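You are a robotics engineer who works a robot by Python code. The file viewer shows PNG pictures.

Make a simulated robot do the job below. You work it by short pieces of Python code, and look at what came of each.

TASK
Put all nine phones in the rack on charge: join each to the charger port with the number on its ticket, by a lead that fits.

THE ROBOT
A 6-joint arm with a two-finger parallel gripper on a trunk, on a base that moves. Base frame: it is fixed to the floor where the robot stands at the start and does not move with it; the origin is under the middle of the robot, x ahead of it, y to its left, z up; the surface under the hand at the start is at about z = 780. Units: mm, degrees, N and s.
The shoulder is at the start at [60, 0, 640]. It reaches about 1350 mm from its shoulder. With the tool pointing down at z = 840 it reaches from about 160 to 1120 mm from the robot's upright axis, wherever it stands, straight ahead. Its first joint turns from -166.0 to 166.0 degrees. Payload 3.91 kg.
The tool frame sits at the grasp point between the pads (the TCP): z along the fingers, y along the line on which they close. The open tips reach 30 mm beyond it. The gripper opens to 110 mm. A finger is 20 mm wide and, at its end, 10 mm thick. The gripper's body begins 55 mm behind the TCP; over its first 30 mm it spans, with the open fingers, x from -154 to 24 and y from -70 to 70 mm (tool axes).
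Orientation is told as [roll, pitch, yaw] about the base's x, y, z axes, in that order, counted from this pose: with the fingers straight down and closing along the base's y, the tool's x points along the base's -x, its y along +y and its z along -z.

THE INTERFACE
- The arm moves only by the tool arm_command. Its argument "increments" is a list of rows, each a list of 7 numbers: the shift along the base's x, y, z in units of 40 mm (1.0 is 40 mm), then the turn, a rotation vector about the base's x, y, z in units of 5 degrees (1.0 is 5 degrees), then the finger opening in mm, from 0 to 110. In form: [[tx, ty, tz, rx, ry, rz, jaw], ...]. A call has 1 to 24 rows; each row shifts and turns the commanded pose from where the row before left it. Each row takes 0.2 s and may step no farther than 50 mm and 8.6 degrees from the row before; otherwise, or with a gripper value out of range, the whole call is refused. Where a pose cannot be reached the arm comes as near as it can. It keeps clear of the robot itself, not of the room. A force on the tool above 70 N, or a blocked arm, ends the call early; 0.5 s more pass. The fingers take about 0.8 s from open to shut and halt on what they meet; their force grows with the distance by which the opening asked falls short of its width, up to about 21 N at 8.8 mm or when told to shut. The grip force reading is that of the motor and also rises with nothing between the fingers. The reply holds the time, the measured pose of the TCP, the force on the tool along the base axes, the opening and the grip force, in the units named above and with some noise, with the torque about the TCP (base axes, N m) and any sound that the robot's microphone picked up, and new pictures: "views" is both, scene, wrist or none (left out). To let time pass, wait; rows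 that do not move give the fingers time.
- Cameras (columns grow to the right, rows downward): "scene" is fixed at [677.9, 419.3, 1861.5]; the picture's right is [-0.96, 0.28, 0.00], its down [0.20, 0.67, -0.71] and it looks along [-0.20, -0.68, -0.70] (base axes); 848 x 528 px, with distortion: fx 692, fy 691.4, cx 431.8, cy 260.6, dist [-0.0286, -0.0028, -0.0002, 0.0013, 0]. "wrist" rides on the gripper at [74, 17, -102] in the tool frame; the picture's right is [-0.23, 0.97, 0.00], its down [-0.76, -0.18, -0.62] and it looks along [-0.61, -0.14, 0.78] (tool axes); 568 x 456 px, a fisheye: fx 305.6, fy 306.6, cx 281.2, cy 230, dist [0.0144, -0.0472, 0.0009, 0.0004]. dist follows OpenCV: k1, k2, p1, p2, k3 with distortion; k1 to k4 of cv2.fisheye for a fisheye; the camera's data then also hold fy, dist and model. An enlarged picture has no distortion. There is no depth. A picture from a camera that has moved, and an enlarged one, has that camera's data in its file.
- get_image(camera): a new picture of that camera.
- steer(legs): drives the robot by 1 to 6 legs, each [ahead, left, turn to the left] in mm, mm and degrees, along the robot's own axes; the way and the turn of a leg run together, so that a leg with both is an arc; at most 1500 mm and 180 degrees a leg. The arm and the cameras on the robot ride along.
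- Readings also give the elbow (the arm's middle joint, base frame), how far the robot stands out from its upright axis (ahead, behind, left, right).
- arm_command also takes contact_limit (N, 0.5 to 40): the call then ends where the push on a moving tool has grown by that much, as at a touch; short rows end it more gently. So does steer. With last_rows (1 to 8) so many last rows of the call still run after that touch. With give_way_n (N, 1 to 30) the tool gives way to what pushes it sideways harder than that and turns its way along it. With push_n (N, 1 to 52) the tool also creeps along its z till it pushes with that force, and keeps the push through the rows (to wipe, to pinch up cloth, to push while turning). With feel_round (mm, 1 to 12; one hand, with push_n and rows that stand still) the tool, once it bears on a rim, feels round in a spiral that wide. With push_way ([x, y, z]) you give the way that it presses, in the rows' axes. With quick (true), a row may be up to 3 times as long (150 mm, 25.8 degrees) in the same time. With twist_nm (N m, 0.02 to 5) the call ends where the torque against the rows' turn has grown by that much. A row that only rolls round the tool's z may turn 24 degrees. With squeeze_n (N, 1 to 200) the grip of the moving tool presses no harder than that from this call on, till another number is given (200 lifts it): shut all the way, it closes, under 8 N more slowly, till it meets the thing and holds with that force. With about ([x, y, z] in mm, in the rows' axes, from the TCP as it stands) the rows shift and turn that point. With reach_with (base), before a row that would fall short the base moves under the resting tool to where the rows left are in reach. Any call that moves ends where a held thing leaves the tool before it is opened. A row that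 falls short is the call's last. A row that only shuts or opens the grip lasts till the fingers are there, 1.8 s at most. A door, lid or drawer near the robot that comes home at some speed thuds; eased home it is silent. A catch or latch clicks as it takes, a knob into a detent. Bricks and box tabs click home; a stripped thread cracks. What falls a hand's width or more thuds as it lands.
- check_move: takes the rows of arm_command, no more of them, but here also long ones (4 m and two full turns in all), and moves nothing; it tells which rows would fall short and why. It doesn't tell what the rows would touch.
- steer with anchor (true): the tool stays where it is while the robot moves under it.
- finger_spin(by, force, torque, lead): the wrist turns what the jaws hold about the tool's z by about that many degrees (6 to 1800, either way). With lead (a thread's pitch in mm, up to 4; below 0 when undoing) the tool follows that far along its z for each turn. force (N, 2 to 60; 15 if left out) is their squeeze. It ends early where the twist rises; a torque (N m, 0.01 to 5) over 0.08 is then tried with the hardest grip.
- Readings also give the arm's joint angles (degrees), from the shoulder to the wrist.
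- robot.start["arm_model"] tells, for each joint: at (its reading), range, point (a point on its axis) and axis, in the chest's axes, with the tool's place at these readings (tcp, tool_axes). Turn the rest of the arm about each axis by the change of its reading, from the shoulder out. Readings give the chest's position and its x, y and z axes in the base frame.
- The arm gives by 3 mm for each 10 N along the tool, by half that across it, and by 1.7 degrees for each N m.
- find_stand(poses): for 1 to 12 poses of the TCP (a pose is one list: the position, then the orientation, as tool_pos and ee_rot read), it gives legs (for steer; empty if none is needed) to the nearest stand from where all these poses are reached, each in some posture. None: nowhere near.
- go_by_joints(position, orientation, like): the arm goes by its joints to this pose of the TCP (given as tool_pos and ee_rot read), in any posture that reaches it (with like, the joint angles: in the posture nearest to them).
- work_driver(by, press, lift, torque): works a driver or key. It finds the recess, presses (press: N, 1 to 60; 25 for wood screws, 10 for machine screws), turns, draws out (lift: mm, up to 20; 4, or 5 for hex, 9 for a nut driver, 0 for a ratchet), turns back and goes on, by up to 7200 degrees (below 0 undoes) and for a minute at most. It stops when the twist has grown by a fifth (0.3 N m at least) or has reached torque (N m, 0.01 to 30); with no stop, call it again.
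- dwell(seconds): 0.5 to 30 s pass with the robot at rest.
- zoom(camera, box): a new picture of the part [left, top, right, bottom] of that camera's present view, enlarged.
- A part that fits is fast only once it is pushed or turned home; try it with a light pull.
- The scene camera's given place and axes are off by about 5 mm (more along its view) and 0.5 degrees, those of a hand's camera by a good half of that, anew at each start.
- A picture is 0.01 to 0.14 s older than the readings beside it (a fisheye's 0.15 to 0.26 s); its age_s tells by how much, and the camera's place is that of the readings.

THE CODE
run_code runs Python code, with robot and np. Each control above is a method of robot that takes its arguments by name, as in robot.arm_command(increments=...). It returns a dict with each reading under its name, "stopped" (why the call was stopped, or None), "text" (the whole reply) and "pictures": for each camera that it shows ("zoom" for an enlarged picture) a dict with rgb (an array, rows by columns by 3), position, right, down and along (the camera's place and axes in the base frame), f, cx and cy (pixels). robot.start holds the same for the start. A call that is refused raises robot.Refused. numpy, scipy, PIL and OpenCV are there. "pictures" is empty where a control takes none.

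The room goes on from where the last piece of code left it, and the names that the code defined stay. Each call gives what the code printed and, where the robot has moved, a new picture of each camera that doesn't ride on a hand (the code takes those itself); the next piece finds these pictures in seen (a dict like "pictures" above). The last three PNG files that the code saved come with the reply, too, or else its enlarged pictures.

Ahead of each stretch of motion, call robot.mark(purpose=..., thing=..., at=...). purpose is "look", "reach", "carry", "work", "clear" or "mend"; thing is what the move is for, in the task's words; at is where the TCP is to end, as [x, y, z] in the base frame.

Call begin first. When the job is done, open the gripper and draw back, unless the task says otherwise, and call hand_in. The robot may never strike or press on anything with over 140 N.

Request:
begin()

```text
The code runs in /workdir/runs/start0.
clock: 0.0
tool_pos: [141.3, -577.7, 1123.5]
ee_rot: [0.1, 0.1, 0.0]
wrist_force: [-0.7, 0.7, 0.5]
ft_torque: [0.02, -0.01, 0.0]
finger_gap: 110.2
finger_force: 0.0
joint angles: [82.1, -0.6, 0.0, 85.2, 0.0, 95.4, -82.1]
elbow: [66.5, -38.6, 1231.5]
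robot x, y, heading: [0.4, -1.8, -0.1]
stands out: [305.0, 305.0, 305.0, 647.0]
chest position: [60.7, -0.2, 639.3]
chest axes: [[1.0, 0.0, -0.0012], [0.0, 1.0, 0.002], [0.0012, -0.002, 1.0]]
at 0 s; pictures: scene
```

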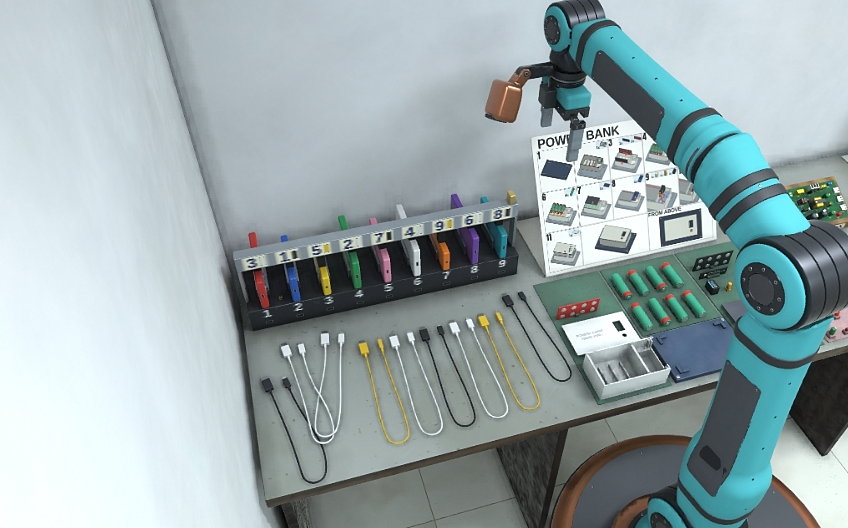

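```python
import cv2, json
from PIL import Image
print({k:(v if k!='pictures' else list(v.keys())) for k,v in robot.start.items()})
def save(p,name):
    Image.fromarray(p['rgb']).save(name)
def Z(cam,box,name):
    r=robot.zoom(camera=cam,box=box); p=r['pictures']['zoom']; save(p,name); print(name,p['rgb'].shape,{k:v for k,v in p.items() if k!='rgb'}); return p
z1=Z('scene',[225,185,385,345],'z1.png')
z2=Z('scene',[370,165,530,325],'z2.png')
z3=Z('scene',[240,270,600,500],'z3.png')
```

```text
{'stopped': None, 'text': 'clock: 0.0\ntool_pos: [141.3, -577.7, 1123.5]\nee_rot: [0.1, 0.1, 0.0]\nwrist_force: [-0.7, 0.7, 0.5]\nft_torque: [0.02, -0.01, 0.0]\nfinger_gap: 110.2\nfinger_force: 0.0\njoint angles: [82.1, -0.6, 0.0, 85.2, 0.0, 95.4, -82.1]\nelbow: [66.5, -38.6, 1231.5]\nrobot x, y, heading: [0.4, -1.8, -0.1]\nstands out: [305.0, 305.0, 305.0, 647.0]\nchest position: [60.7, -0.2, 639.3]\nchest axes: [[1.0, 0.0, -0.0012], [0.0, 1.0, 0.002], [0.0012, -0.002, 1.0]]', 'clock': 0.0, 'tool_pos': [141.3, -577.7, 1123.5], 'ee_rot': [0.1, 0.1, 0.0], 'wrist_force': [-0.7, 0.7, 0.5], 'ft_torque': [0.02, -0.01, 0.0], 'finger_gap': 110.2, 'finger_force': 0.0, 'joint angles': [82.1, -0.6, 0.0, 85.2, 0.0, 95.4, -82.1], 'elbow': [66.5, -38.6, 1231.5], 'robot x, y, heading': [0.4, -1.8, -0.1], 'stands out': [305.0, 305.0, 305.0, 647.0], 'chest position': [60.7, -0.2, 639.3], 'chest axes': [[1.0, 0.0, -0.0012], [0.0, 1.0, 0.002], [0.0012, -0.002, 1.0]], 'pictures': ['scene', 'wrist'], 'arm_model': {'at': [82.13, -0.62, 0.0, 85.15, 0.0, 95.41, -82.13], 'range': [[-164.0, 164.0], [-84.0, 118.0], [0.0, 0.0], [2.0, 147.0], [-164.0, 164.0], [-115.0, 115.0], [-172.0, 172.0]], 'point': [[-0.6, 1.0, -149.4], [-0.8, 1.3, 0.6], [-1.3, 3.5, 178.4], [3.9, -37.0, 593.9], [27.1, -205.2, 657.0], [77.8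, -572.0, 693.3], [77.9, -572.2, 623.3]], 'axis': [[0.0012, -0.002, -1.0], [0.9906, 0.1369, 0.0009], [0.0, 0.0, 0.0], [0.9906, 0.1369, 0.0009], [0.1362, -0.9859, 0.0975], [0.9906, 0.1369, 0.001], [0.0015, -0.0031, -1.0]], 'slides': [False, False, False, False, False, False, False], 'tcp': [78.1, -572.6, 488.3], 'tool_axes': [[-1.0, 0.0, -0.0015], [0.0, 1.0, -0.0031], [0.0015, -0.0031, -1.0]]}}
z1.png (527, 848, 3) {'position': array([ 677.9,  419.3, 1861.5]), 'right': array([-0.9598,  0.2806,  0.    ]), 'down': array([ 0.1972,  0.6745, -0.7115]), 'along': array([-0.1996, -0.6829, -0.7027]), 'f': 2268.4, 'cx': 841.1, 'cy': 248.8, 'age_s': 0.113}
z2.png (527, 848, 3) {'position': array([ 677.9,  419.3, 1861.5]), 'right': array([-0.9598,  0.2806,  0.    ]), 'down': array([ 0.1972,  0.6745, -0.7115]), 'along': array([-0.1996, -0.6829, -0.7027]), 'f': 2274.3, 'cx': 364.1, 'cy': 314.6, 'age_s': 0.113}
z3.png (527, 848, 3) {'position': array([ 677.9,  419.3, 1861.5]), 'right': array([-0.9598,  0.2806,  0.    ]), 'down': array([ 0.1972,  0.6745, -0.7115]), 'along': array([-0.1996, -0.6829, -0.7027]), 'f': 1572.3, 'cx': 451.7, 'cy': -21.4, 'age_s': 0.113}
at 0 s; pictures: z1.png, z2.png, z3.png
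```

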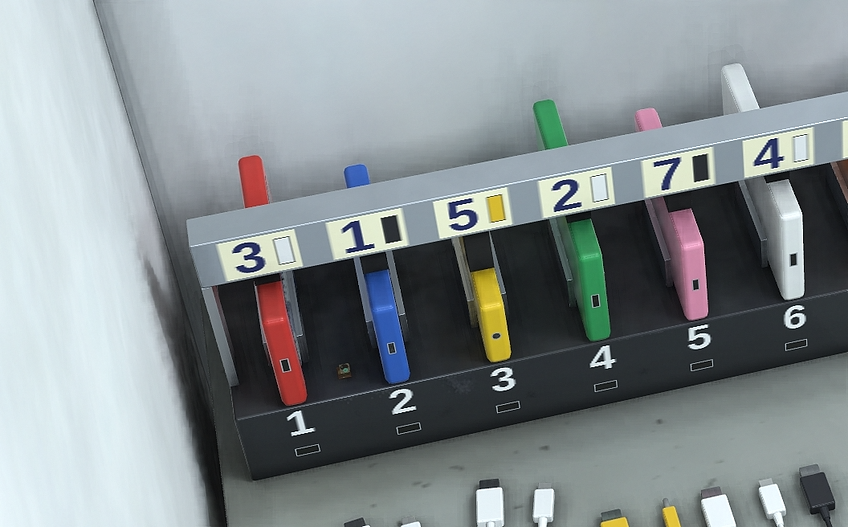

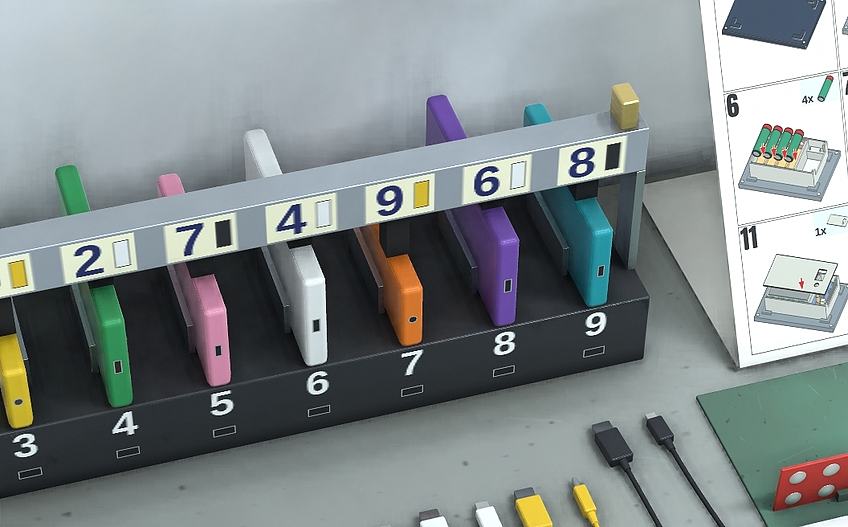

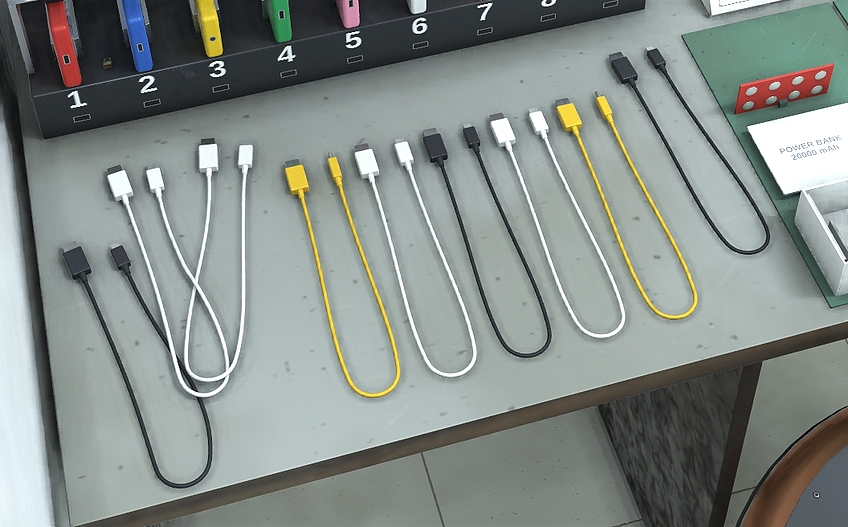

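```python
z4=Z('scene',[250,320,360,400],'z4.png')
z5=Z('scene',[350,305,460,375],'z5.png')
z6=Z('scene',[435,280,545,350],'z6.png')
```

```text
z4.png (527, 848, 3) {'position': array([ 677.9,  419.3, 1861.5]), 'right': array([-0.9598,  0.2806,  0.    ]), 'down': array([ 0.1972,  0.6745, -0.7115]), 'along': array([-0.1996, -0.6829, -0.7027]), 'f': 4522.7, 'cx': 1255.7, 'cy': -389.0, 'age_s': 0.113}
z5.png (527, 848, 3) {'position': array([ 677.9,  419.3, 1861.5]), 'right': array([-0.9598,  0.2806,  0.    ]), 'down': array([ 0.1972,  0.6745, -0.7115]), 'along': array([-0.1996, -0.6829, -0.7027]), 'f': 5191.0, 'cx': 625.5, 'cy': -333.5, 'age_s': 0.113}
z6.png (527, 848, 3) {'position': array([ 677.9,  419.3, 1861.5]), 'right': array([-0.9598,  0.2806,  0.    ]), 'down': array([ 0.1972,  0.6745, -0.7115]), 'along': array([-0.1996, -0.6829, -0.7027]), 'f': 5197.2, 'cx': -13.3, 'cy': -145.9, 'age_s': 0.113}
at 0 s; pictures: z4.png, z5.png, z6.png
```

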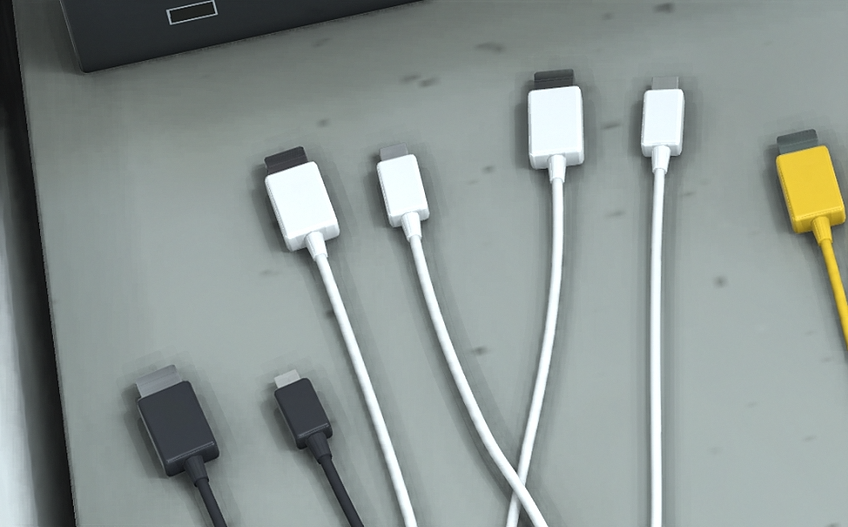

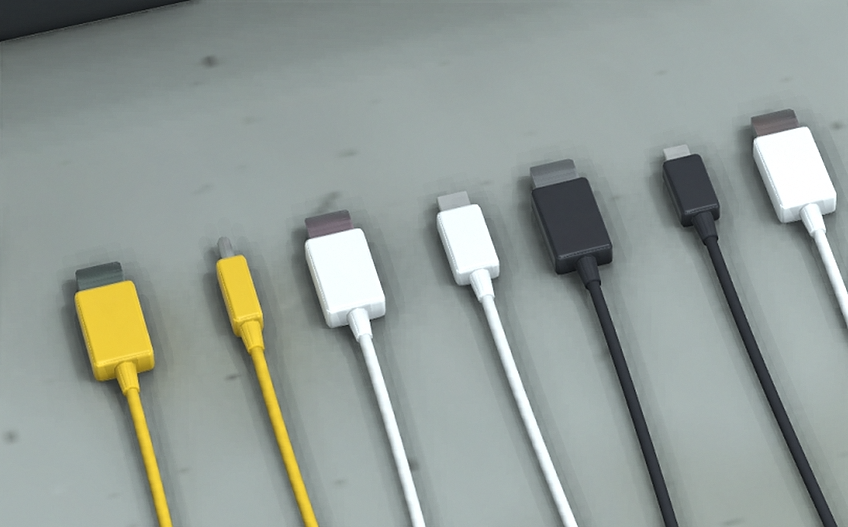

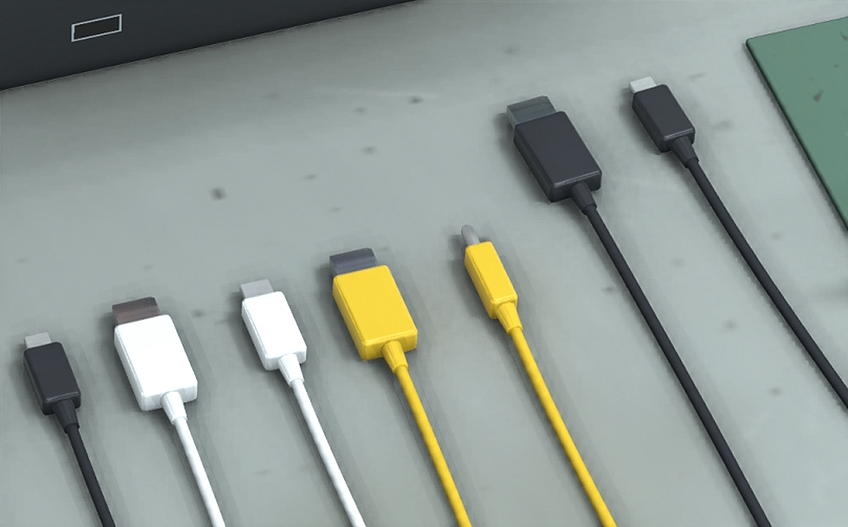

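```python
z7=Z('scene',[235,250,345,335],'z7.png')
z8=Z('scene',[420,210,530,290],'z8.png')
w=robot.get_image(camera='wrist')['pictures']['wrist']; save(w,'w0.png'); print({k:v for k,v in w.items() if k!='rgb'})
s0=robot.start['pictures']['scene'];print({k:v for k,v in s0.items() if k!='rgb'})
```

```text
z7.png (527, 848, 3) {'position': array([ 677.9,  419.3, 1861.5]), 'right': array([-0.9598,  0.2806,  0.    ]), 'down': array([ 0.1972,  0.6745, -0.7115]), 'along': array([-0.1996, -0.6829, -0.7027]), 'f': 4269.9, 'cx': 1301.6, 'cy': 65.5, 'age_s': 0.113}
z8.png (527, 848, 3) {'position': array([ 677.9,  419.3, 1861.5]), 'right': array([-0.9598,  0.2806,  0.    ]), 'down': array([ 0.1972,  0.6745, -0.7115]), 'along': array([-0.1996, -0.6829, -0.7027]), 'f': 4551.0, 'cx': 139.9, 'cy': 332.9, 'age_s': 0.113}
{'position': array([  67.1, -560.4, 1226.9]), 'right': array([2.280e-01, 9.737e-01, 8.000e-04]), 'down': array([ 0.762 , -0.1789,  0.6224]), 'along': array([ 0.6061, -0.1413, -0.7828]), 'f': 305.6, 'cx': 281.2, 'cy': 230.0, 'fy': 306.6, 'dist': array([ 0.0144, -0.0472,  0.0009,  0.0004]), 'model': 'fisheye', 'age_s': 0.21}
{'position': array([ 677.9,  419.3, 1861.5]), 'right': array([-0.9598,  0.2806,  0.    ]), 'down': array([ 0.1972,  0.6745, -0.7115]), 'along': array([-0.1996, -0.6829, -0.7027]), 'f': 692.0, 'cx': 431.8, 'cy': 260.6, 'fy': 691.4, 'dist': array([-0.0286, -0.0028, -0.0002,  0.0013,  0.    ]), 'model': 'radial', 'age_s': 0.113}
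at 0 s; pictures: z7.png, z8.png, w0.png
```

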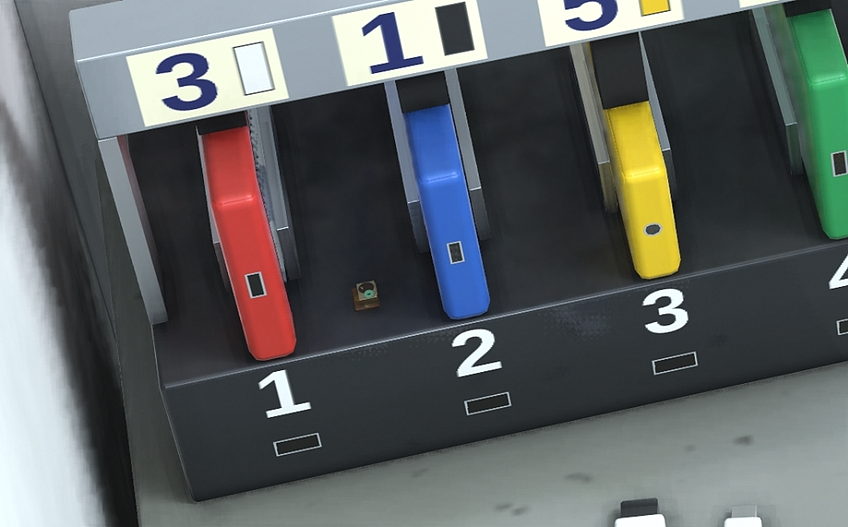

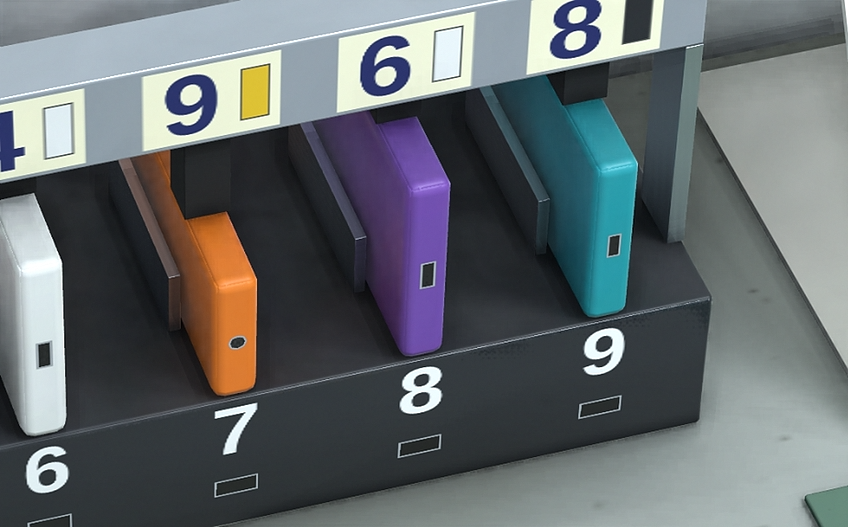

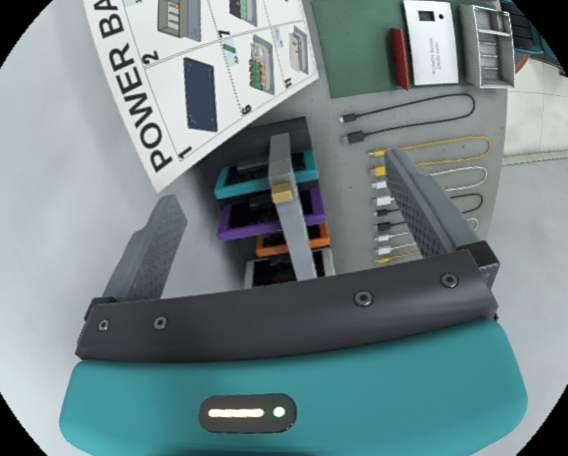

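```python
z9=Z('scene',[470,0,660,175],'z9.png')
def ray(p,u,v):
    if p.get('model')=='fisheye':
        K=np.array([[p['f'],0,p['cx']],[0,p['fy'],p['cy']],[0,0,1]])
        x,y=cv2.fisheye.undistortPoints(np.array([[[u,v]]],float),K,np.array(p['dist'],float))[0,0]
    elif p.get('model')=='radial':
        K=np.array([[p['f'],0,p['cx']],[0,p['fy'],p['cy']],[0,0,1]])
        x,y=cv2.undistortPoints(np.array([[[u,v]]],float),K,np.array(p['dist'],float))[0,0]
    else:
        x=(u-p['cx'])/p['f']; y=(v-p['cy'])/p.get('fy',p['f'])
    d=x*np.array(p['right'])+y*np.array(p['down'])+np.array(p['along'])
    return np.array(p['position'],float), d/np.linalg.norm(d)
def onz(p,u,v,z):
    o,d=ray(p,u,v); return o+d*(z-o[2])/d[2]
def onplane(p,u,v,P0,n):
    o,d=ray(p,u,v); return o+d*np.dot(np.array(P0)-o,n)/np.dot(d,n)
def proj(p,X):
    X=np.atleast_2d(np.array(X,float))-np.array(p['position'])
    c=np.stack([X@np.array(p['right']),X@np.array(p['down']),X@np.array(p['along'])],1)
    if p.get('model')=='fisheye':
        r=np.hypot(c[:,0],c[:,1]); th=np.arctan2(r,c[:,2]); k=p['dist']
        td=th*(1+k[0]*th**2+k[1]*th**4+k[2]*th**6+k[3]*th**8)
        return np.stack([p['f']*td*c[:,0]/r+p['cx'],p['fy']*td*c[:,1]/r+p['cy']],1)
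    if p.get('model')=='radial':
        K=np.array([[p['f'],0,p['cx']],[0,p['fy'],p['cy']],[0,0,1]])
        return cv2.projectPoints(c,np.zeros(3),np.zeros(3),K,np.array(p['dist'],float))[0][:,0]
    return np.stack([p['f']*c[:,0]/c[:,2]+p['cx'],p.get('fy',p['f'])*c[:,1]/c[:,2]+p['cy']],1)
def tri(obs):
    A=np.zeros((3,3));b=np.zeros(3)
    for p,u,v in obs:
        o,d=ray(p,u,v); M=np.eye(3)-np.outer(d,d); A+=M; b+=M@o
    X=np.linalg.solve(A,b)
    res=[np.linalg.norm(np.cross(X-ray(p,u,v)[0],ray(p,u,v)[1])) for p,u,v in obs]
    return X,res
np.set_printoptions(precision=1,suppress=True,linewidth=160)
L=onz(z7,196,500,780);R=onz(z8,699,421,780);print(L,R)
e=(R-L)/np.linalg.norm(R-L); n=np.array([e[1],-e[0],0]); print(e*100,n*100)
for nm,p,u,v in [('p1',z7,297,443),('p2',z7,487,403),('p3',z7,674,363),('p7',z8,236,485),('p8',z8,419,446),('p9',z8,600,407),('topL',z7,164,387),('topR',z8,711,297),
  ('red',z7,255,285),('blue',z7,456,252),('yel',z7,653,229),('green',z7,839,163),('white',z8,44,354),('or',z8,236,342),('pur',z8,428,274),('teal',z8,614,245),('redbot',z7,273,358),('tealbot',z8,606,316),('redtop',z7,228,201),('barbot',z7,100,139),('bartop',z7,74,62)]:
    print(nm,onplane(p,u,v,L,n))
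for nm,p,u,v in [('A1',z4,177,420),('s1',z4,302,405),('A2',z4,301,198),('s2',z4,402,183),('A3',z4,555,121),('s3',z4,663,117),('A4',z5,114,323),('s4',z5,238,288),('A5',z5,345,271),('s5',z5,468,238),('A6',z5,571,217),('s6',z5,691,183),('A7',z6,155,355),('s7',z6,274,325),('A8',z6,375,305),('s8',z6,491,272),('A9',z6,558,148),('s9',z6,663,112)]:
    print(nm,onz(p,u,v,788))
print('table corners',onz(s0,267,501,780),onz(s0,720,385,780),onz(s0,240,330,780))
```

```text
z9.png (527, 848, 3) {'position': array([ 677.9,  419.3, 1861.5]), 'right': array([-0.9598,  0.2806,  0.    ]), 'down': array([ 0.1972,  0.6745, -0.7115]), 'along': array([-0.1996, -0.6829, -0.7027]), 'f': 2062.2, 'cx': 25.2, 'cy': 782.1, 'age_s': 0.113}
[ 774.2 -539.2  780. ] [ 204.4 -539.8  780. ]
[-100.    -0.1    0. ] [ -0.1 100.    0. ]
p1 [ 738.6 -539.2  796.9]
p2 [ 676.6 -539.3  796.5]
p3 [ 614.5 -539.3  796.5]
p7 [ 365.4 -539.6  797. ]
p8 [ 303.2 -539.7  796.9]
p9 [ 240.6 -539.7  797.1]
topL [ 774.1 -539.2  836.1]
topR [ 205.6 -539.8  837.7]
red [ 739.1 -539.2  873.2]
blue [ 676.7 -539.3  869.4]
yel [ 614.5 -539.3  861.4]
green [ 552.7 -539.4  873.9]
white [ 428.3 -539.5  874.3]
or [ 366.4 -539.6  862.2]
pur [ 303.8 -539.7  874.6]
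teal [ 241.5 -539.7  870.4]
redbot [ 739.3 -539.2  838.8]
tealbot [ 241.8 -539.7  839.1]
redtop [ 740.7 -539.2  911.9]
barbot [ 772.3 -539.2  948.1]
bartop [ 773.5 -539.2  980.8]
A1 [ 761.4 -394.5  788. ]
s1 [ 726.4 -389.6  788. ]
A2 [ 716.5 -464.6  788. ]
s2 [ 686.7 -461.7  788. ]
A3 [ 638.6 -472.4  788. ]
s3 [ 606.9 -464.7  788. ]
A4 [ 569.4 -427.4  788. ]
s4 [ 535.7 -429.7  788. ]
A5 [ 507.4 -427.3  788. ]
s5 [ 473.4 -429.   788. ]
A6 [ 445.3 -428.2  788. ]
s6 [ 411.3 -430.4  788. ]
A7 [ 383.3 -428.1  788. ]
s7 [ 349.4 -429.1  788. ]
A8 [ 320.9 -428.1  788. ]
s8 [ 286.8 -430.3  788. ]
A9 [ 253.2 -467.8  788. ]
s9 [ 220.1 -472.2  788. ]
table corners [ 791.1 -165.1  780. ] [ -57.6 -157.6  780. ] [ 799.8 -548.6  780. ]
at 0 s; pictures: z9.png
```

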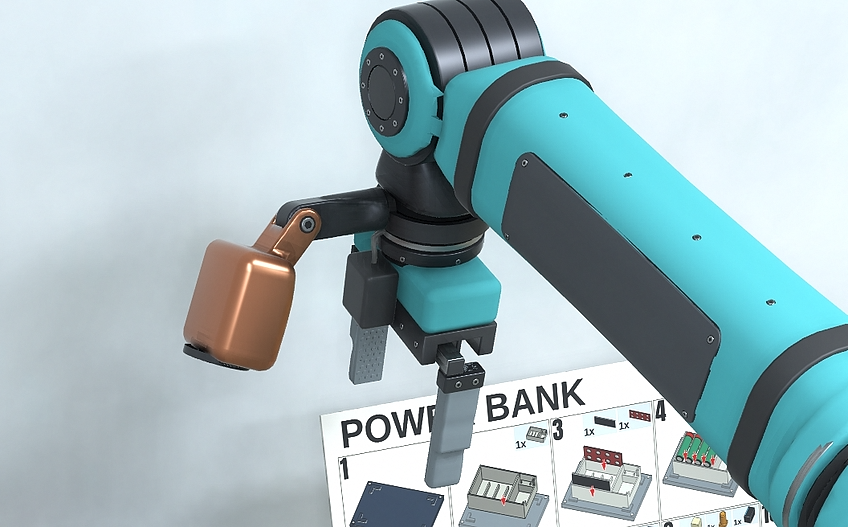

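```python
print(proj(z9,[[67.1,-560.4,1226.9],[141.3,-577.7,1123.5],[141.3,-577.7+60,1093.5],[141.3,-577.7-60,1093.5],[141.3+154,-577.7,1123.5+55],[141.3+154,-577.7,1123.5+85]]))
z10=Z('scene',[478,55,618,165],'z10.png')
wz1=Z('wrist',[230,90,420,290],'wz1.png')
wz2=Z('wrist',[60,120,520,400],'wz2.png')
```

```text
[[544.3 232.3]
 [396.5 382.4]
 [429.3 475.3]
 [354.3 371.8]
 [171.  345.4]
 [173.5 301.7]]
z10.png (527, 848, 3) {'position': array([ 677.9,  419.3, 1861.5]), 'right': array([-1. ,  0.3,  0. ]), 'down': array([ 0.2,  0.7, -0.7]), 'along': array([-0.2, -0.7, -0.7]), 'f': 3289.5, 'cx': -129.9, 'cy': 981.8, 'age_s': 0.113}
wz1.png (568, 568, 3) {'position': array([  67.1, -560.4, 1226.9]), 'right': array([0.2, 1. , 0. ]), 'down': array([ 0.8, -0.2,  0.6]), 'along': array([ 0.6, -0.1, -0.8]), 'f': 760.4, 'cx': 151.1, 'cy': 405.7, 'age_s': 0.21}
wz2.png (568, 568, 3) {'position': array([  67.1, -560.4, 1226.9]), 'right': array([0.2, 1. , 0. ]), 'down': array([ 0.8, -0.2,  0.6]), 'along': array([ 0.6, -0.1, -0.8]), 'f': 246.4, 'cx': 263.4, 'cy': 237.2, 'age_s': 0.21}
at 0 s; pictures: z10.png, wz1.png, wz2.png
```

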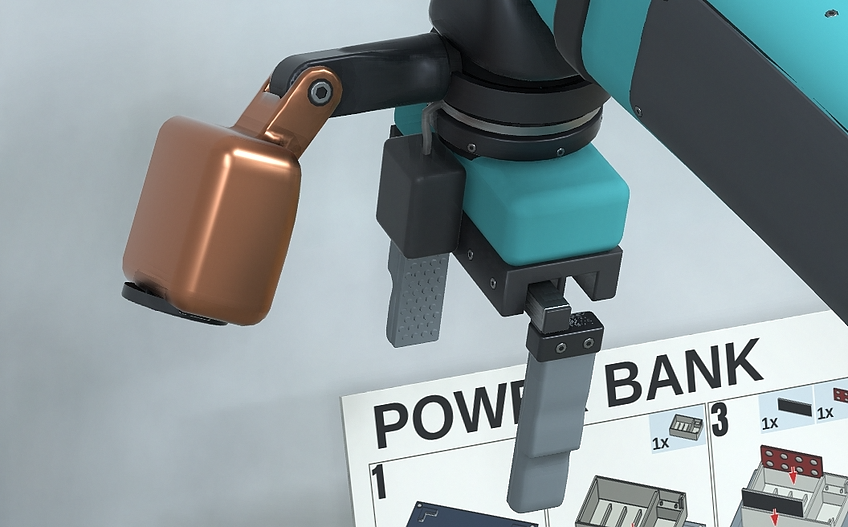

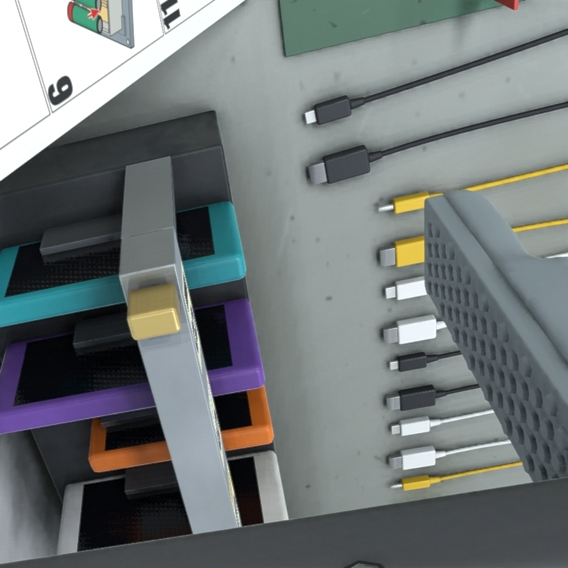

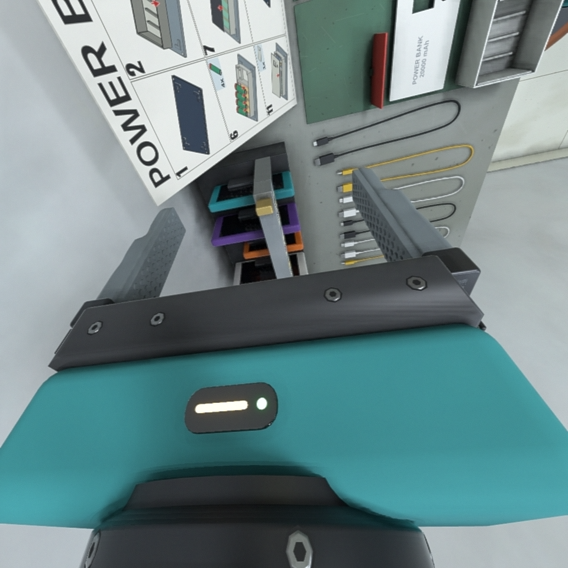

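```python
z11=Z('scene',[130,60,330,360],'z11.png')
z12=Z('scene',[200,360,400,528],'z12.png')
z13=Z('scene',[490,180,848,420],'z13.png')
```

```text
z11.png (527, 848, 3) {'position': array([ 677.9,  419.3, 1861.5]), 'right': array([-1. ,  0.3,  0. ]), 'down': array([ 0.2,  0.7, -0.7]), 'along': array([-0.2, -0.7, -0.7]), 'f': 1203.4, 'cx': 768.5, 'cy': 352.3, 'age_s': 0.113}
z12.png (527, 848, 3) {'position': array([ 677.9,  419.3, 1861.5]), 'right': array([-1. ,  0.3,  0. ]), 'down': array([ 0.2,  0.7, -0.7]), 'along': array([-0.2, -0.7, -0.7]), 'f': 2138.1, 'cx': 834.8, 'cy': -307.8, 'age_s': 0.113}
z13.png (527, 848, 3) {'position': array([ 677.9,  419.3, 1861.5]), 'right': array([-1. ,  0.3,  0. ]), 'down': array([ 0.2,  0.7, -0.7]), 'along': array([-0.2, -0.7, -0.7]), 'f': 1501.3, 'cx': -95.3, 'cy': 176.6, 'age_s': 0.113}
at 0 s; pictures: z11.png, z12.png, z13.png
```

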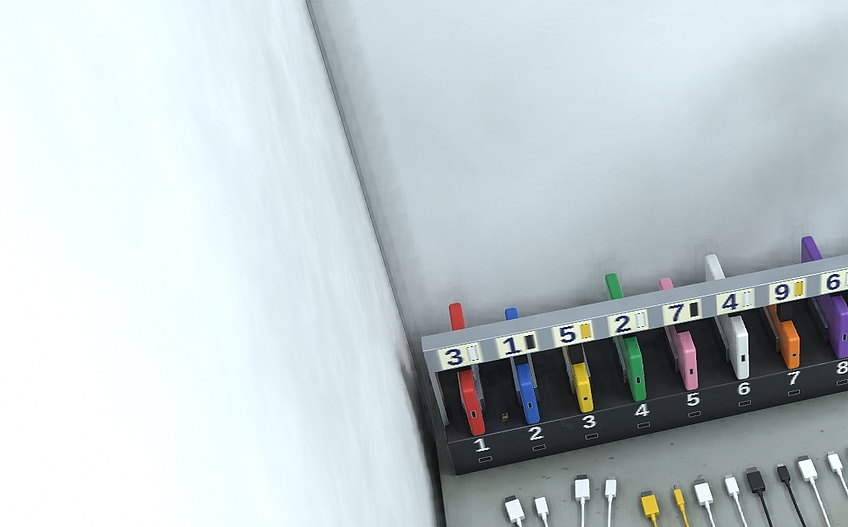

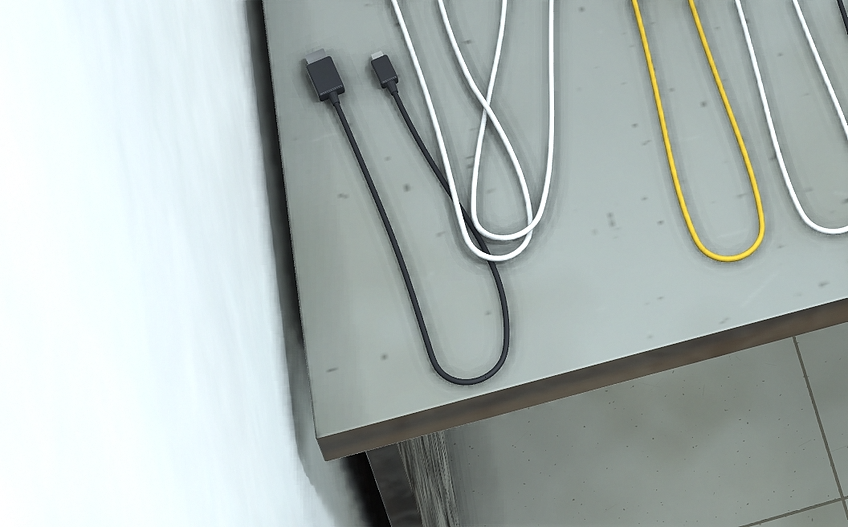

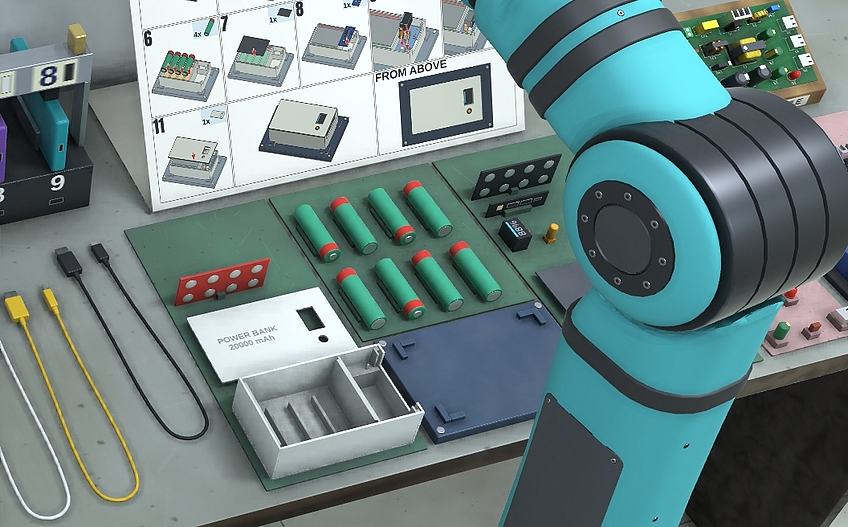

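```python
print('floor/wall',onz(z12,368,455,0),onz(z12,391,526,0))
for u,v in [(307,0),(360,150),(405,320)]:
    print('corner',[onplane(z11,u,v,[0,y,0],np.array([0,1,0])) for y in (-720,-760,-800)])
print('table back',onz(z13,90,88,780),onz(z13,130,80,780),onz(s0,848,153,780),onz(s0,790,163,780))
print('stand foot',onz(z13,153,210,780),onz(z13,524,128,780))
print('mat',onz(z13,125,230,780),onz(z13,266,490,780))
print('red board foot',onz(z13,176,305,781),onz(z13,266,285,781)); P=onz(z13,176,305,781); print(onplane(z13,181,278,P,np.array([0,1,0])))
P=onz(z13,272,480,781); print('box',P,onplane(z13,277,450,P,np.array([0,1,0])),onz(z13,415,442,781))
P=onz(z13,472,203,781); print('black board',P,onplane(z13,479,172,P,np.array([0,1,0])))
print('stand top',tri([(s0,531,129),(w,157,192)]))
print('bar top right front',tri([(z2,648,116),(wz1,177,268)]), 'rack top right', tri([(z2,649,298),(wz1,221,146)]),'bottom',tri([(z2,643,360),(wz1,215,111)]))
print('A9 tip',tri([(z6,529,101),(wz1,309,175)]),'s9 tip',tri([(z6,641,80),(wz1,305,118)]), 's8 tip',tri([(z6,467,227),(wz1,379,208)]))
print('mat corner',tri([(z6,746,41),(wz1,285,56)]))
# copper block in the plane y=-577.7 (tool frame)
for u,v in [(122,290),(228,324),(262,322),(127,262),(160,120),(300,160),(320,90)]:
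    for yy in (-577.7-20,-577.7,-577.7+20):
        X=onplane(z10,u,v,[0,yy,0],np.array([0,1,0])); print((u,v),yy,X-np.array([141.3,-577.7,1123.5]),end=' | ')
    print()
for u,v in [(507,505),(558,507),(390,346),(438,340)]:
    print(onz(z10,u,v,1093.5)-np.array([141.3,-577.7,1123.5]))
```

```text
floor/wall [ 834.2 -560.6   -0. ] [ 823.2 -488.7    0. ]
corner [array([ 805.6, -720. , 1291.4]), array([ 810.1, -760. , 1271.3]), array([ 814.6, -800. , 1251.3])]
corner [array([ 796.8, -720. , 1116.4]), array([ 801. , -760. , 1090.2]), array([ 805.2, -800. , 1064. ])]
corner [array([ 801.2, -720. ,  870.3]), array([ 805.5, -760. ,  835.5]), array([ 809.8, -800. ,  800.7])]
table back [ 138.2 -707.   780. ] [  91.3 -707.1  780. ] [-810.5 -712.8  780. ] [-630.3 -717.9  780. ]
stand foot [ 145.1 -516.1  780. ] [-279.9 -517.9  780. ]
mat [ 182.6 -498.4  780. ] [ 183.1 -183.6  780. ]
red board foot [ 173.9 -393.7  781. ] [  81.3 -392.7  781. ]
[ 174.1 -393.7  819.4]
box [ 174.3 -190.8  781. ] [ 178.3 -190.8  826.3] [  37.6 -191.4  781. ]
black board [-166.3 -434.3  781. ] [-160.5 -434.3  826.3]
stand top (array([ 147.7, -667.3, 1059.5]), [np.float64(2.614157026676153), np.float64(2.614157026676185)])
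bar top right front (array([ 205.7, -580.2,  959.6]), [np.float64(4.042341181908848), np.float64(4.0423411819090775)]) rack top right (array([ 207.3, -552.1,  830.2]), [np.float64(7.275212805760566), np.float64(7.275212805760475)]) bottom (array([ 207.1, -551.2,  773.1]), [np.float64(7.6780032583437325), np.float64(7.678003258343744)])
A9 tip (array([ 255.7, -502.3,  777.5]), [np.float64(8.042560351461578), np.float64(8.042560351461608)]) s9 tip (array([ 221.8, -501.2,  776.3]), [np.float64(7.659397480801778), np.float64(7.65939748080181)]) s8 tip (array([ 288. , -462.4,  776.8]), [np.float64(7.11802259357984), np.float64(7.11802259357989)])
mat corner (array([ 186.3, -508.4,  774. ]), [np.float64(7.401830978990702), np.float64(7.401830978990738)])
(122, 290) -597.7 [138.3 -20.   37.8] | (122, 290) -577.7 [146.2   0.   51.5] | (122, 290) -557.7 [154.   20.   65.3] | 
(228, 324) -597.7 [ 92.9 -20.   14. ] | (228, 324) -577.7 [101.6   0.   28.3] | (228, 324) -557.7 [110.4  20.   42.5] | 
(262, 322) -597.7 [ 78.5 -20.   12.3] | (262, 322) -577.7 [87.5  0.  26.6] | (262, 322) -557.7 [96.5 20.  40.8] | 
(127, 262) -597.7 [137. -20.  50.] | (127, 262) -577.7 [144.9   0.   63.5] | (127, 262) -557.7 [152.7  20.   77. ] | 
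(160, 120) -597.7 [127.5 -20.  109.1] | (160, 120) -577.7 [135.5   0.  121.4] | (160, 120) -557.7 [143.6  20.  133.8] | 
(300, 160) -597.7 [ 69.4 -20.   82.7] | (300, 160) -577.7 [78.6  0.  95.6] | (300, 160) -557.7 [ 87.8  20.  108.5] | 
(320, 90) -597.7 [ 64.2 -20.  111.4] | (320, 90) -577.7 [ 73.5   0.  123.7] | (320, 90) -557.7 [ 82.8  20.  136. ] | 
[  6.3  66.6 -30. ]
[-12.2  73.4 -30. ]
[  7.4 -47.9 -30. ]
[-13.3 -46.4 -30. ]
at 0 s; pictures: none, as the robot has not moved
```

```python
from scipy.spatial.transform import Rotation as Rot
R0=np.diag([-1.,1,-1])
def Rof(rpy): return Rot.from_euler('xyz',rpy,degrees=True).as_matrix()@R0
def rpy_of(R): return Rot.from_matrix(R@R0.T).as_euler('xyz',degrees=True)
Rs=Rof(robot.start['ee_rot']); Ps=np.array(robot.start['tool_pos'])
def tool(X): return Rs.T@(X-Ps)
for nm,u,v in [('railL front',92,318),('railR front',488,268),('railL back',76,356),('railR back',497,315),('tealL',60,425),('tealR',527,395),('tealL0',76,362),('tealR0',500,322)]:
    print(nm,tool(onplane(w,u,v,Ps+Rs@np.array([24,0,0]),Rs[:,0])),tool(onplane(w,u,v,Ps+Rs@np.array([20,0,0]),Rs[:,0])))
for nm,u,v in [('fR tip in',425,200),('fR tip out',472,191)]:
    print(nm,tool(onplane(wz1,u,v,Ps+Rs@np.array([10,0,0]),Rs[:,0])))
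for nm,u,v in [('fL tip in',186,229),('fL tip',174,207),('fL out',160,210),('fR in',352,170)]:
    print(nm,tool(onplane(wz2,u,v,Ps+Rs@np.array([10,0,0]),Rs[:,0])))
print('scene rail near', [tool(onz(z10,u,v,1123.5+55)) for u,v in [(503,315),(615,298)]])
print(Rs.T@w['right'],Rs.T@w['down'],Rs.T@w['along'],tool(w['position']))
wz3=Z('wrist',[340,120,520,330],'wz3.png')
wz4=Z('wrist',[60,170,220,370],'wz4.png')
```

```text
railL front [ 24.  -49.1 -62.4] [ 20.  -54.4 -59.2]
railR front [ 24.   52.1 -64.9] [ 20.   54.8 -61.9]
railL back [ 24.  -49.6 -75.4] [ 20.  -54.9 -73.2]
railR back [ 24.   48.5 -76.9] [ 20.   51.  -74.8]
tealL [ 24.  -47.8 -96.6] [ 20. -53. -96.]
tealR [ 24.   48.5 -95.4] [ 20.   51.  -94.8]
tealL0 [ 24.  -48.7 -77.3] [ 20.  -53.9 -75.2]
tealR0 [ 24.   48.5 -78.6] [ 20.   50.9 -76.7]
fR tip in [10.  51.6 23.3]
fR tip out [10.  59.4 22.9]
fL tip in [ 10.  -38.3  -2.1]
fL tip [ 10.  -53.3  24.8]
fL out [ 10.  -62.5  24.7]
fR in [10.  51.7 23.9]
scene rail near [array([-17.7,  60.7, -54.9]), array([ 27.3,  62. , -54.8])]
[-0.2  1.   0. ] [-0.8 -0.2 -0.6] [-0.6 -0.1  0.8] [  74.4   17.5 -103.2]
wz3.png (568, 568, 3) {'position': array([  67.1, -560.4, 1226.9]), 'right': array([0.2, 1. , 0. ]), 'down': array([ 0.8, -0.2,  0.6]), 'along': array([ 0.6, -0.1, -0.8]), 'f': 601.1, 'cx': -101.0, 'cy': 299.2, 'age_s': 0.21}
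wz4.png (568, 568, 3) {'position': array([  67.1, -560.4, 1226.9]), 'right': array([0.2, 1. , 0. ]), 'down': array([ 0.8, -0.2,  0.6]), 'along': array([ 0.6, -0.1, -0.8]), 'f': 647.6, 'cx': 674.1, 'cy': 159.0, 'age_s': 0.21}
at 0 s; pictures: wz3.png, wz4.png
```

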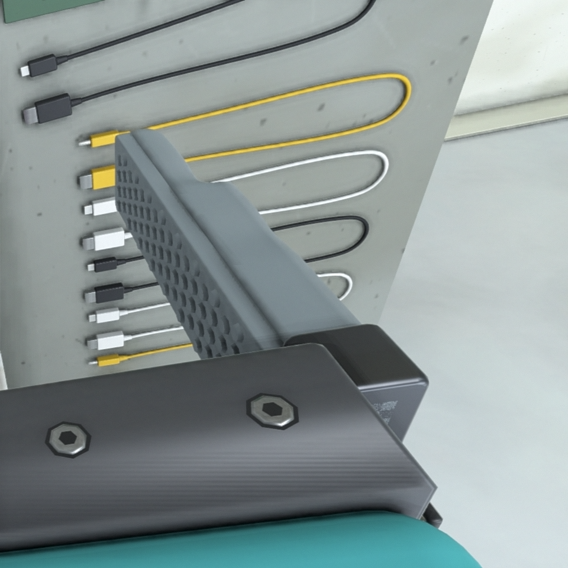

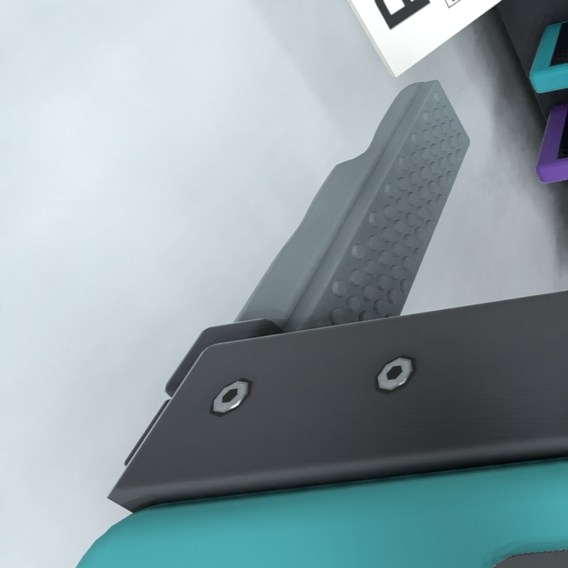

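```python
AM=robot.start['arm_model']; CH=np.array(robot.start['chest position']); CA=np.array(robot.start['chest axes']).T
def fk(q,pts=False):
    T=np.eye(4); out=[]
    for i in range(7):
        a=np.array(AM['axis'][i]); p=np.array(AM['point'][i])
        out.append((CH+CA@(T[:3,:3]@p+T[:3,3]),CA@T[:3,:3]@a))
        if np.linalg.norm(a)<.5: continue
        R=Rot.from_rotvec(a/np.linalg.norm(a)*np.radians(q[i]-AM['at'][i])).as_matrix()
        M=np.eye(4);M[:3,:3]=R;M[:3,3]=p-R@p; T=T@M
    P=CH+CA@(T[:3,:3]@np.array(AM['tcp'])+T[:3,3]); R=CA@T[:3,:3]@np.array(AM['tool_axes']).T
    return (P,R,out) if pts else (P,R)
from scipy.optimize import least_squares
def ik(P,R,q0):
    idx=[0,1,3,4,5,6]
    def f(x):
        q=np.zeros(7);q[idx]=x;p,r=fk(q)
        return np.r_[p-P,200*Rot.from_matrix(r@R.T).as_rotvec()]
    s=least_squares(f,np.array(q0,float)[idx]); q=np.zeros(7);q[idx]=s.x; return q
def Rx(a): return Rot.from_euler('x',a,degrees=True).as_matrix()
def Ry(a): return Rot.from_euler('y',a,degrees=True).as_matrix()
def Rz(a): return Rot.from_euler('z',a,degrees=True).as_matrix()
def Rg(alpha,yaw=0,roll=0):
    s,c=np.sin(np.radians(alpha)),np.cos(np.radians(alpha))
    B=np.array([[0,-c,s],[-1,0,0],[0,-s,-c]]).T
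    return Rz(yaw)@Ry(roll)@B
q=np.array(robot.start['joint angles']); print(fk(q)[0])
def track(q,G0,a0,G1,a1,n=8):
    for t in np.linspace(0,1,n+1)[1:]:
        a=np.array(a0)*(1-t)+np.array(a1)*t; R=Rg(*a); G=np.array(G0)*(1-t)+np.array(G1)*t
        q=ik(G-24*R[:,2],R,q)
    return q
q=track(q,[141,-578,1100],[0,-90,0],[740,-400,784],[25,0,0]);print('A1',q,fk(q,True)[2][5])
for x in (739,490,241):
    q1=track(q,[740,-400,784],[25,0,0],[x,-522,797],[25,0,0]); print('port',x,q1,fk(q1,True)[2][5])
    q2=track(q1,[x,-522,797],[25,0,0],[x,-526,872],[25,0,-90]); o=fk(q2,True)[2]; print('phone',x,q2,o[5],'elbow',o[3][0],o[4][0])
q1=track(q,[740,-400,784],[25,0,0],[220,-472,784],[25,0,0]); print(q1)
r=robot.get_image(camera='scene'); print(r.keys(), r['text'])
```

```text
[ 139.7 -573.8 1125.7]
A1 [  24.1   18.5    0.    97.2  -27.5   56.7 -100.3] (array([ 740. , -303.2,  991.5]), array([ 0.2,  0.9, -0.4]))
port 739 [  32.1   23.3    0.    88.6  -25.3   56.8 -110.2] (array([ 739. , -425.2, 1004.5]), array([ 0.3,  0.9, -0.4]))
phone 739 [  42.4   15.     0.   116.5  154.7   44.4 -251.4] (array([ 531.5, -429.2,  872. ]), array([-0.4, -0.9,  0.3])) elbow [ 206.3 -132.6 1200.4] [ 325.8 -241.6 1118.8]
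port 490 [  44.7    5.5    0.   113.1  -24.7   46.  -119.9] (array([ 490. , -425.2, 1004.5]), array([ 0.5,  0.8, -0.4]))
phone 490 [  62.6    2.1    0.   133.4  132.8   56.4 -239.1] (array([ 282.5, -429.2,  872. ]), array([-0.4, -0.8,  0.5])) elbow [  91.3  -59.7 1230.5] [ 162.8 -197.9 1137.8]
port 241 [  67.    -7.9    0.   127.4  -15.5   38.3 -146.7] (array([ 241. , -425.2, 1004.6]), array([ 0.8,  0.5, -0.2]))
phone 241 [  93.5   -2.7    0.   138.8  105.8   75.3 -228.2] (array([  33.4, -429.2,  872. ]), array([-0.3, -0.7,  0.7])) elbow [  58.7  -17.2 1234.2] [  49.3 -171.7 1140.1]
[  66.9  -12.8    0.   133.2  -15.8   37.5 -146.3]
dict_keys(['stopped', 'text', 'taken', 'pictures']) taken
at 0 s; pictures: none, as the robot has not moved
```

```python
from scipy.spatial.transform import Slerp
ST={'r':robot.start}; LOG=[]
def upd(r):
    if 'tool_pos' in r:
        ST['r']=r; LOG.append({k:r[k] for k in ('clock','tool_pos','ee_rot','joint angles','wrist_force','finger_gap') if k in r})
    return r
def cur(): return np.array(ST['r']['tool_pos'],float),Rof(ST['r']['ee_rot'])
GD=24.0
def curG():
    P,R=cur(); return P+GD*R[:,2]
def show(r):
    P,R=cur()
    print('t',r.get('clock'),'stop',r.get('stopped'),'G',np.round(P+GD*R[:,2],2).tolist(),'rot',r.get('ee_rot'),'F',r.get('wrist_force'),'T',r.get('ft_torque'),'gap',r.get('finger_gap'),r.get('finger_force'),'q',r.get('joint angles'))
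    for l in r['text'].split('\n'):
        if l.split(':')[0] not in ('clock','tool_pos','ee_rot','wrist_force','ft_torque','finger_gap','finger_force','joint angles','elbow','robot x, y, heading','stands out','chest position','chest axes'): print('   >',l)
def rows_from(poses,jaws,P0=None,R0_=None):
    P,R=cur()
    if P0 is not None: P,R=P0,R0_
    rows=[]
    for (p,r),j in zip(poses,jaws):
        rows.append([*((p-P)/40),*(np.degrees(Rot.from_matrix(r@R.T).as_rotvec())/5),float(j)]); P,R=p,r
    return [[float(v) for v in x] for x in rows]
def path(wps,step=40,astep=7.5,smooth=2,ease=True):
    """wps: list of (G,R); returns TCP poses along a rounded path"""
    P,R=cur(); pts=[(P+GD*R[:,2],R)]+[(np.array(g,float),r) for g,r in wps]
    Gs=[];Rs_=[]
    for (g0,r0),(g1,r1) in zip(pts[:-1],pts[1:]):
        ang=np.degrees(np.linalg.norm(Rot.from_matrix(r1@r0.T).as_rotvec()))
        L=max(np.linalg.norm(g1-g0)/step,ang/astep,0.05); n=max(2,int(L*20))
        sl=Slerp([0,1],Rot.from_matrix([r0,r1]))
        for t in np.arange(n)/n: Gs.append(g0+(g1-g0)*t); Rs_.append(sl(t).as_matrix())
    Gs.append(pts[-1][0]);Rs_.append(pts[-1][1]); Gs=np.array(Gs)
    if smooth and len(wps)>1:
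        k=int(smooth*4); pad=np.r_[2*Gs[0]-Gs[k:0:-1],Gs,2*Gs[-1]-Gs[-2:-k-2:-1]] if len(Gs)>k+1 else None
        if pad is not None: Gs=np.stack([np.convolve(pad[:,i],np.ones(2*k+1)/(2*k+1),'valid') for i in range(3)],1)
    N=len(Gs)-1; n=max(1,int(np.ceil(N/20)))
    if ease and n>=2:
        wts=np.ones(n+1); wts[0]=.55; wts[-1]=.45
    else: wts=np.ones(n)
    s=np.cumsum(wts)/wts.sum()
    out=[]
    for t in s:
        i=int(round(t*N)); out.append((Gs[i]-GD*Rs_[i][:,2],Rs_[i]))
    return out
def go(wps,jaw,jaw0=None,step=40,astep=7.5,still=0,smooth=2,**kw):
    ps=path(wps,step,astep,smooth); n=len(ps)
    js=[jaw]*n if jaw0 is None else list(np.linspace(jaw0,jaw,n+1)[1:])
    ps+= [ps[-1]]*still; js+=[jaw]*still
    r=upd(robot.arm_command(increments=rows_from(ps,js),**kw)); show(r); return r
def mark(p,t,G,R): robot.mark(purpose=p,thing=t,at=[float(v) for v in np.array(G)-GD*R[:,2]])
SHOTS={}
def W(name):
    p=robot.get_image(camera='wrist')['pictures']['wrist']; p['tcp']=cur(); SHOTS[name]=p; save(p,name+'.png'); return p
def ZZ(cam,X,half,name,base=None,sv=True):
    b=base if base is not None else (s0 if cam=='scene' else robot.get_image(camera='wrist')['pictures']['wrist'])
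    u,v=proj(b,X)[0]; H,Wd=b['rgb'].shape[:2]
    hx=half*(848/528 if cam=='scene' else 1)
    u=min(max(u,hx),Wd-hx); v=min(max(v,half),H-half)
    p=robot.zoom(camera=cam,box=[int(round(u-hx)),int(round(v-half)),int(round(u+hx)),int(round(v+half))])['pictures']['zoom']; p['tcp']=cur(); p['cam']=cam; SHOTS[name]=p
    if sv: save(p,name+'.png')
    return p
RA=Rg(25)
mark('reach','big plug of the black lead by the wall',[758,-392,786],RA)
r=go([([470,-430,960],RA)],28,jaw0=110,still=2)
wa=W('wa'); print({k:np.round(v,4).tolist() if k not in('model',) else v for k,v in wa.items() if k not in('rgb','tcp')})
```

```text
t 4.2 stop None G [468.12, -429.27, 962.41] rot [0.2, 24.8, 90.0] F [0.2, 0.4, -0.4] T [0.03, -0.01, 0.02] gap 28.2 0.1 q [39.3, -6.5, 0.0, 107.7, -21.3, 64.0, -122.3]
   > mean force: [-0.02, 0.04, 0.07]
   > joints allow a turn about the tool's z of: [290.0, -50.0]
{'position': [451.4, -444.1, 1108.1], 'right': [-0.974, 0.2067, -0.0934], 'down': [0.1786, 0.9526, 0.2464], 'along': [0.1399, 0.2233, -0.9647], 'f': 305.6, 'cx': 281.2, 'cy': 230.0, 'fy': 306.6, 'dist': [0.0144, -0.0472, 0.0009, 0.0004], 'model': 'fisheye', 'age_s': 0.207}
at 4 s; pictures: scene, wa.png
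```

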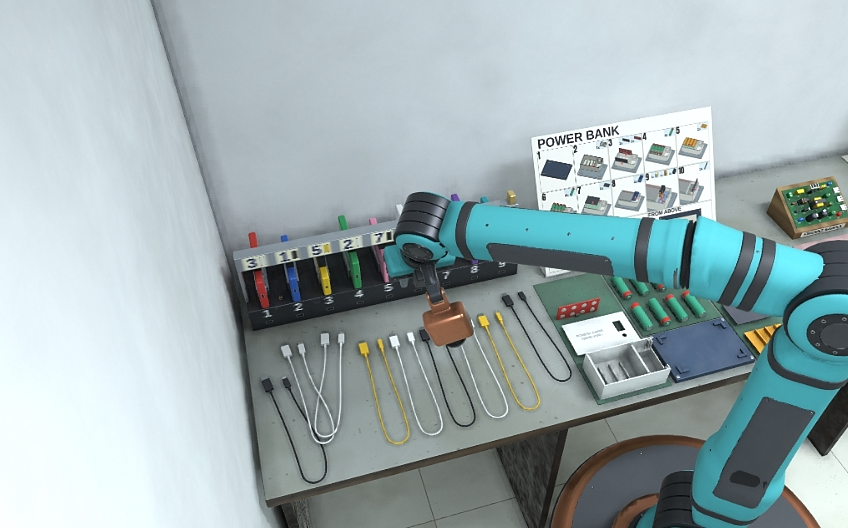

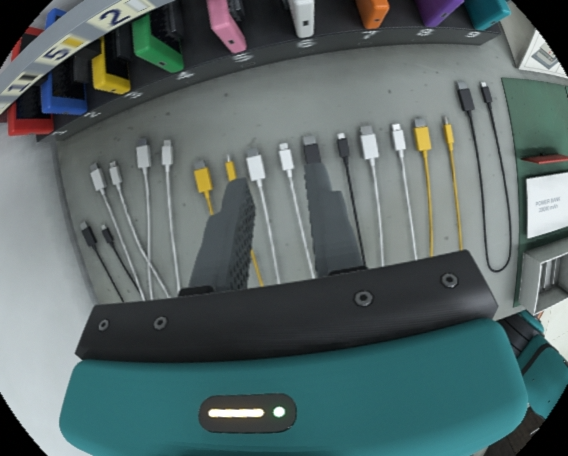

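```python
a1=ZZ('wrist',[680,-490,800],70,'a1',wa)
a2=ZZ('wrist',[500,-500,800],70,'a2',wa)
a3=ZZ('wrist',[310,-500,800],70,'a3',wa)
for p in (a1,a2,a3): print({k:np.round(v,4).tolist() for k,v in p.items() if k not in('rgb','tcp','cam')})
```

```text
{'position': [451.4, -444.1, 1108.1], 'right': [-0.974, 0.2067, -0.0934], 'down': [0.1786, 0.9526, 0.2464], 'along': [0.1399, 0.2233, -0.9647], 'f': 698.2, 'cx': 807.7, 'cy': 505.0, 'age_s': 0.207}
{'position': [451.4, -444.1, 1108.1], 'right': [-0.974, 0.2067, -0.0934], 'down': [0.1786, 0.9526, 0.2464], 'along': [0.1399, 0.2233, -0.9647], 'f': 969.7, 'cx': 403.0, 'cy': 727.7, 'age_s': 0.207}
{'position': [451.4, -444.1, 1108.1], 'right': [-0.974, 0.2067, -0.0934], 'down': [0.1786, 0.9526, 0.2464], 'along': [0.1399, 0.2233, -0.9647], 'f': 582.1, 'cx': -157.1, 'cy': 723.8, 'age_s': 0.207}
at 4 s; pictures: a1.png, a2.png, a3.png
```

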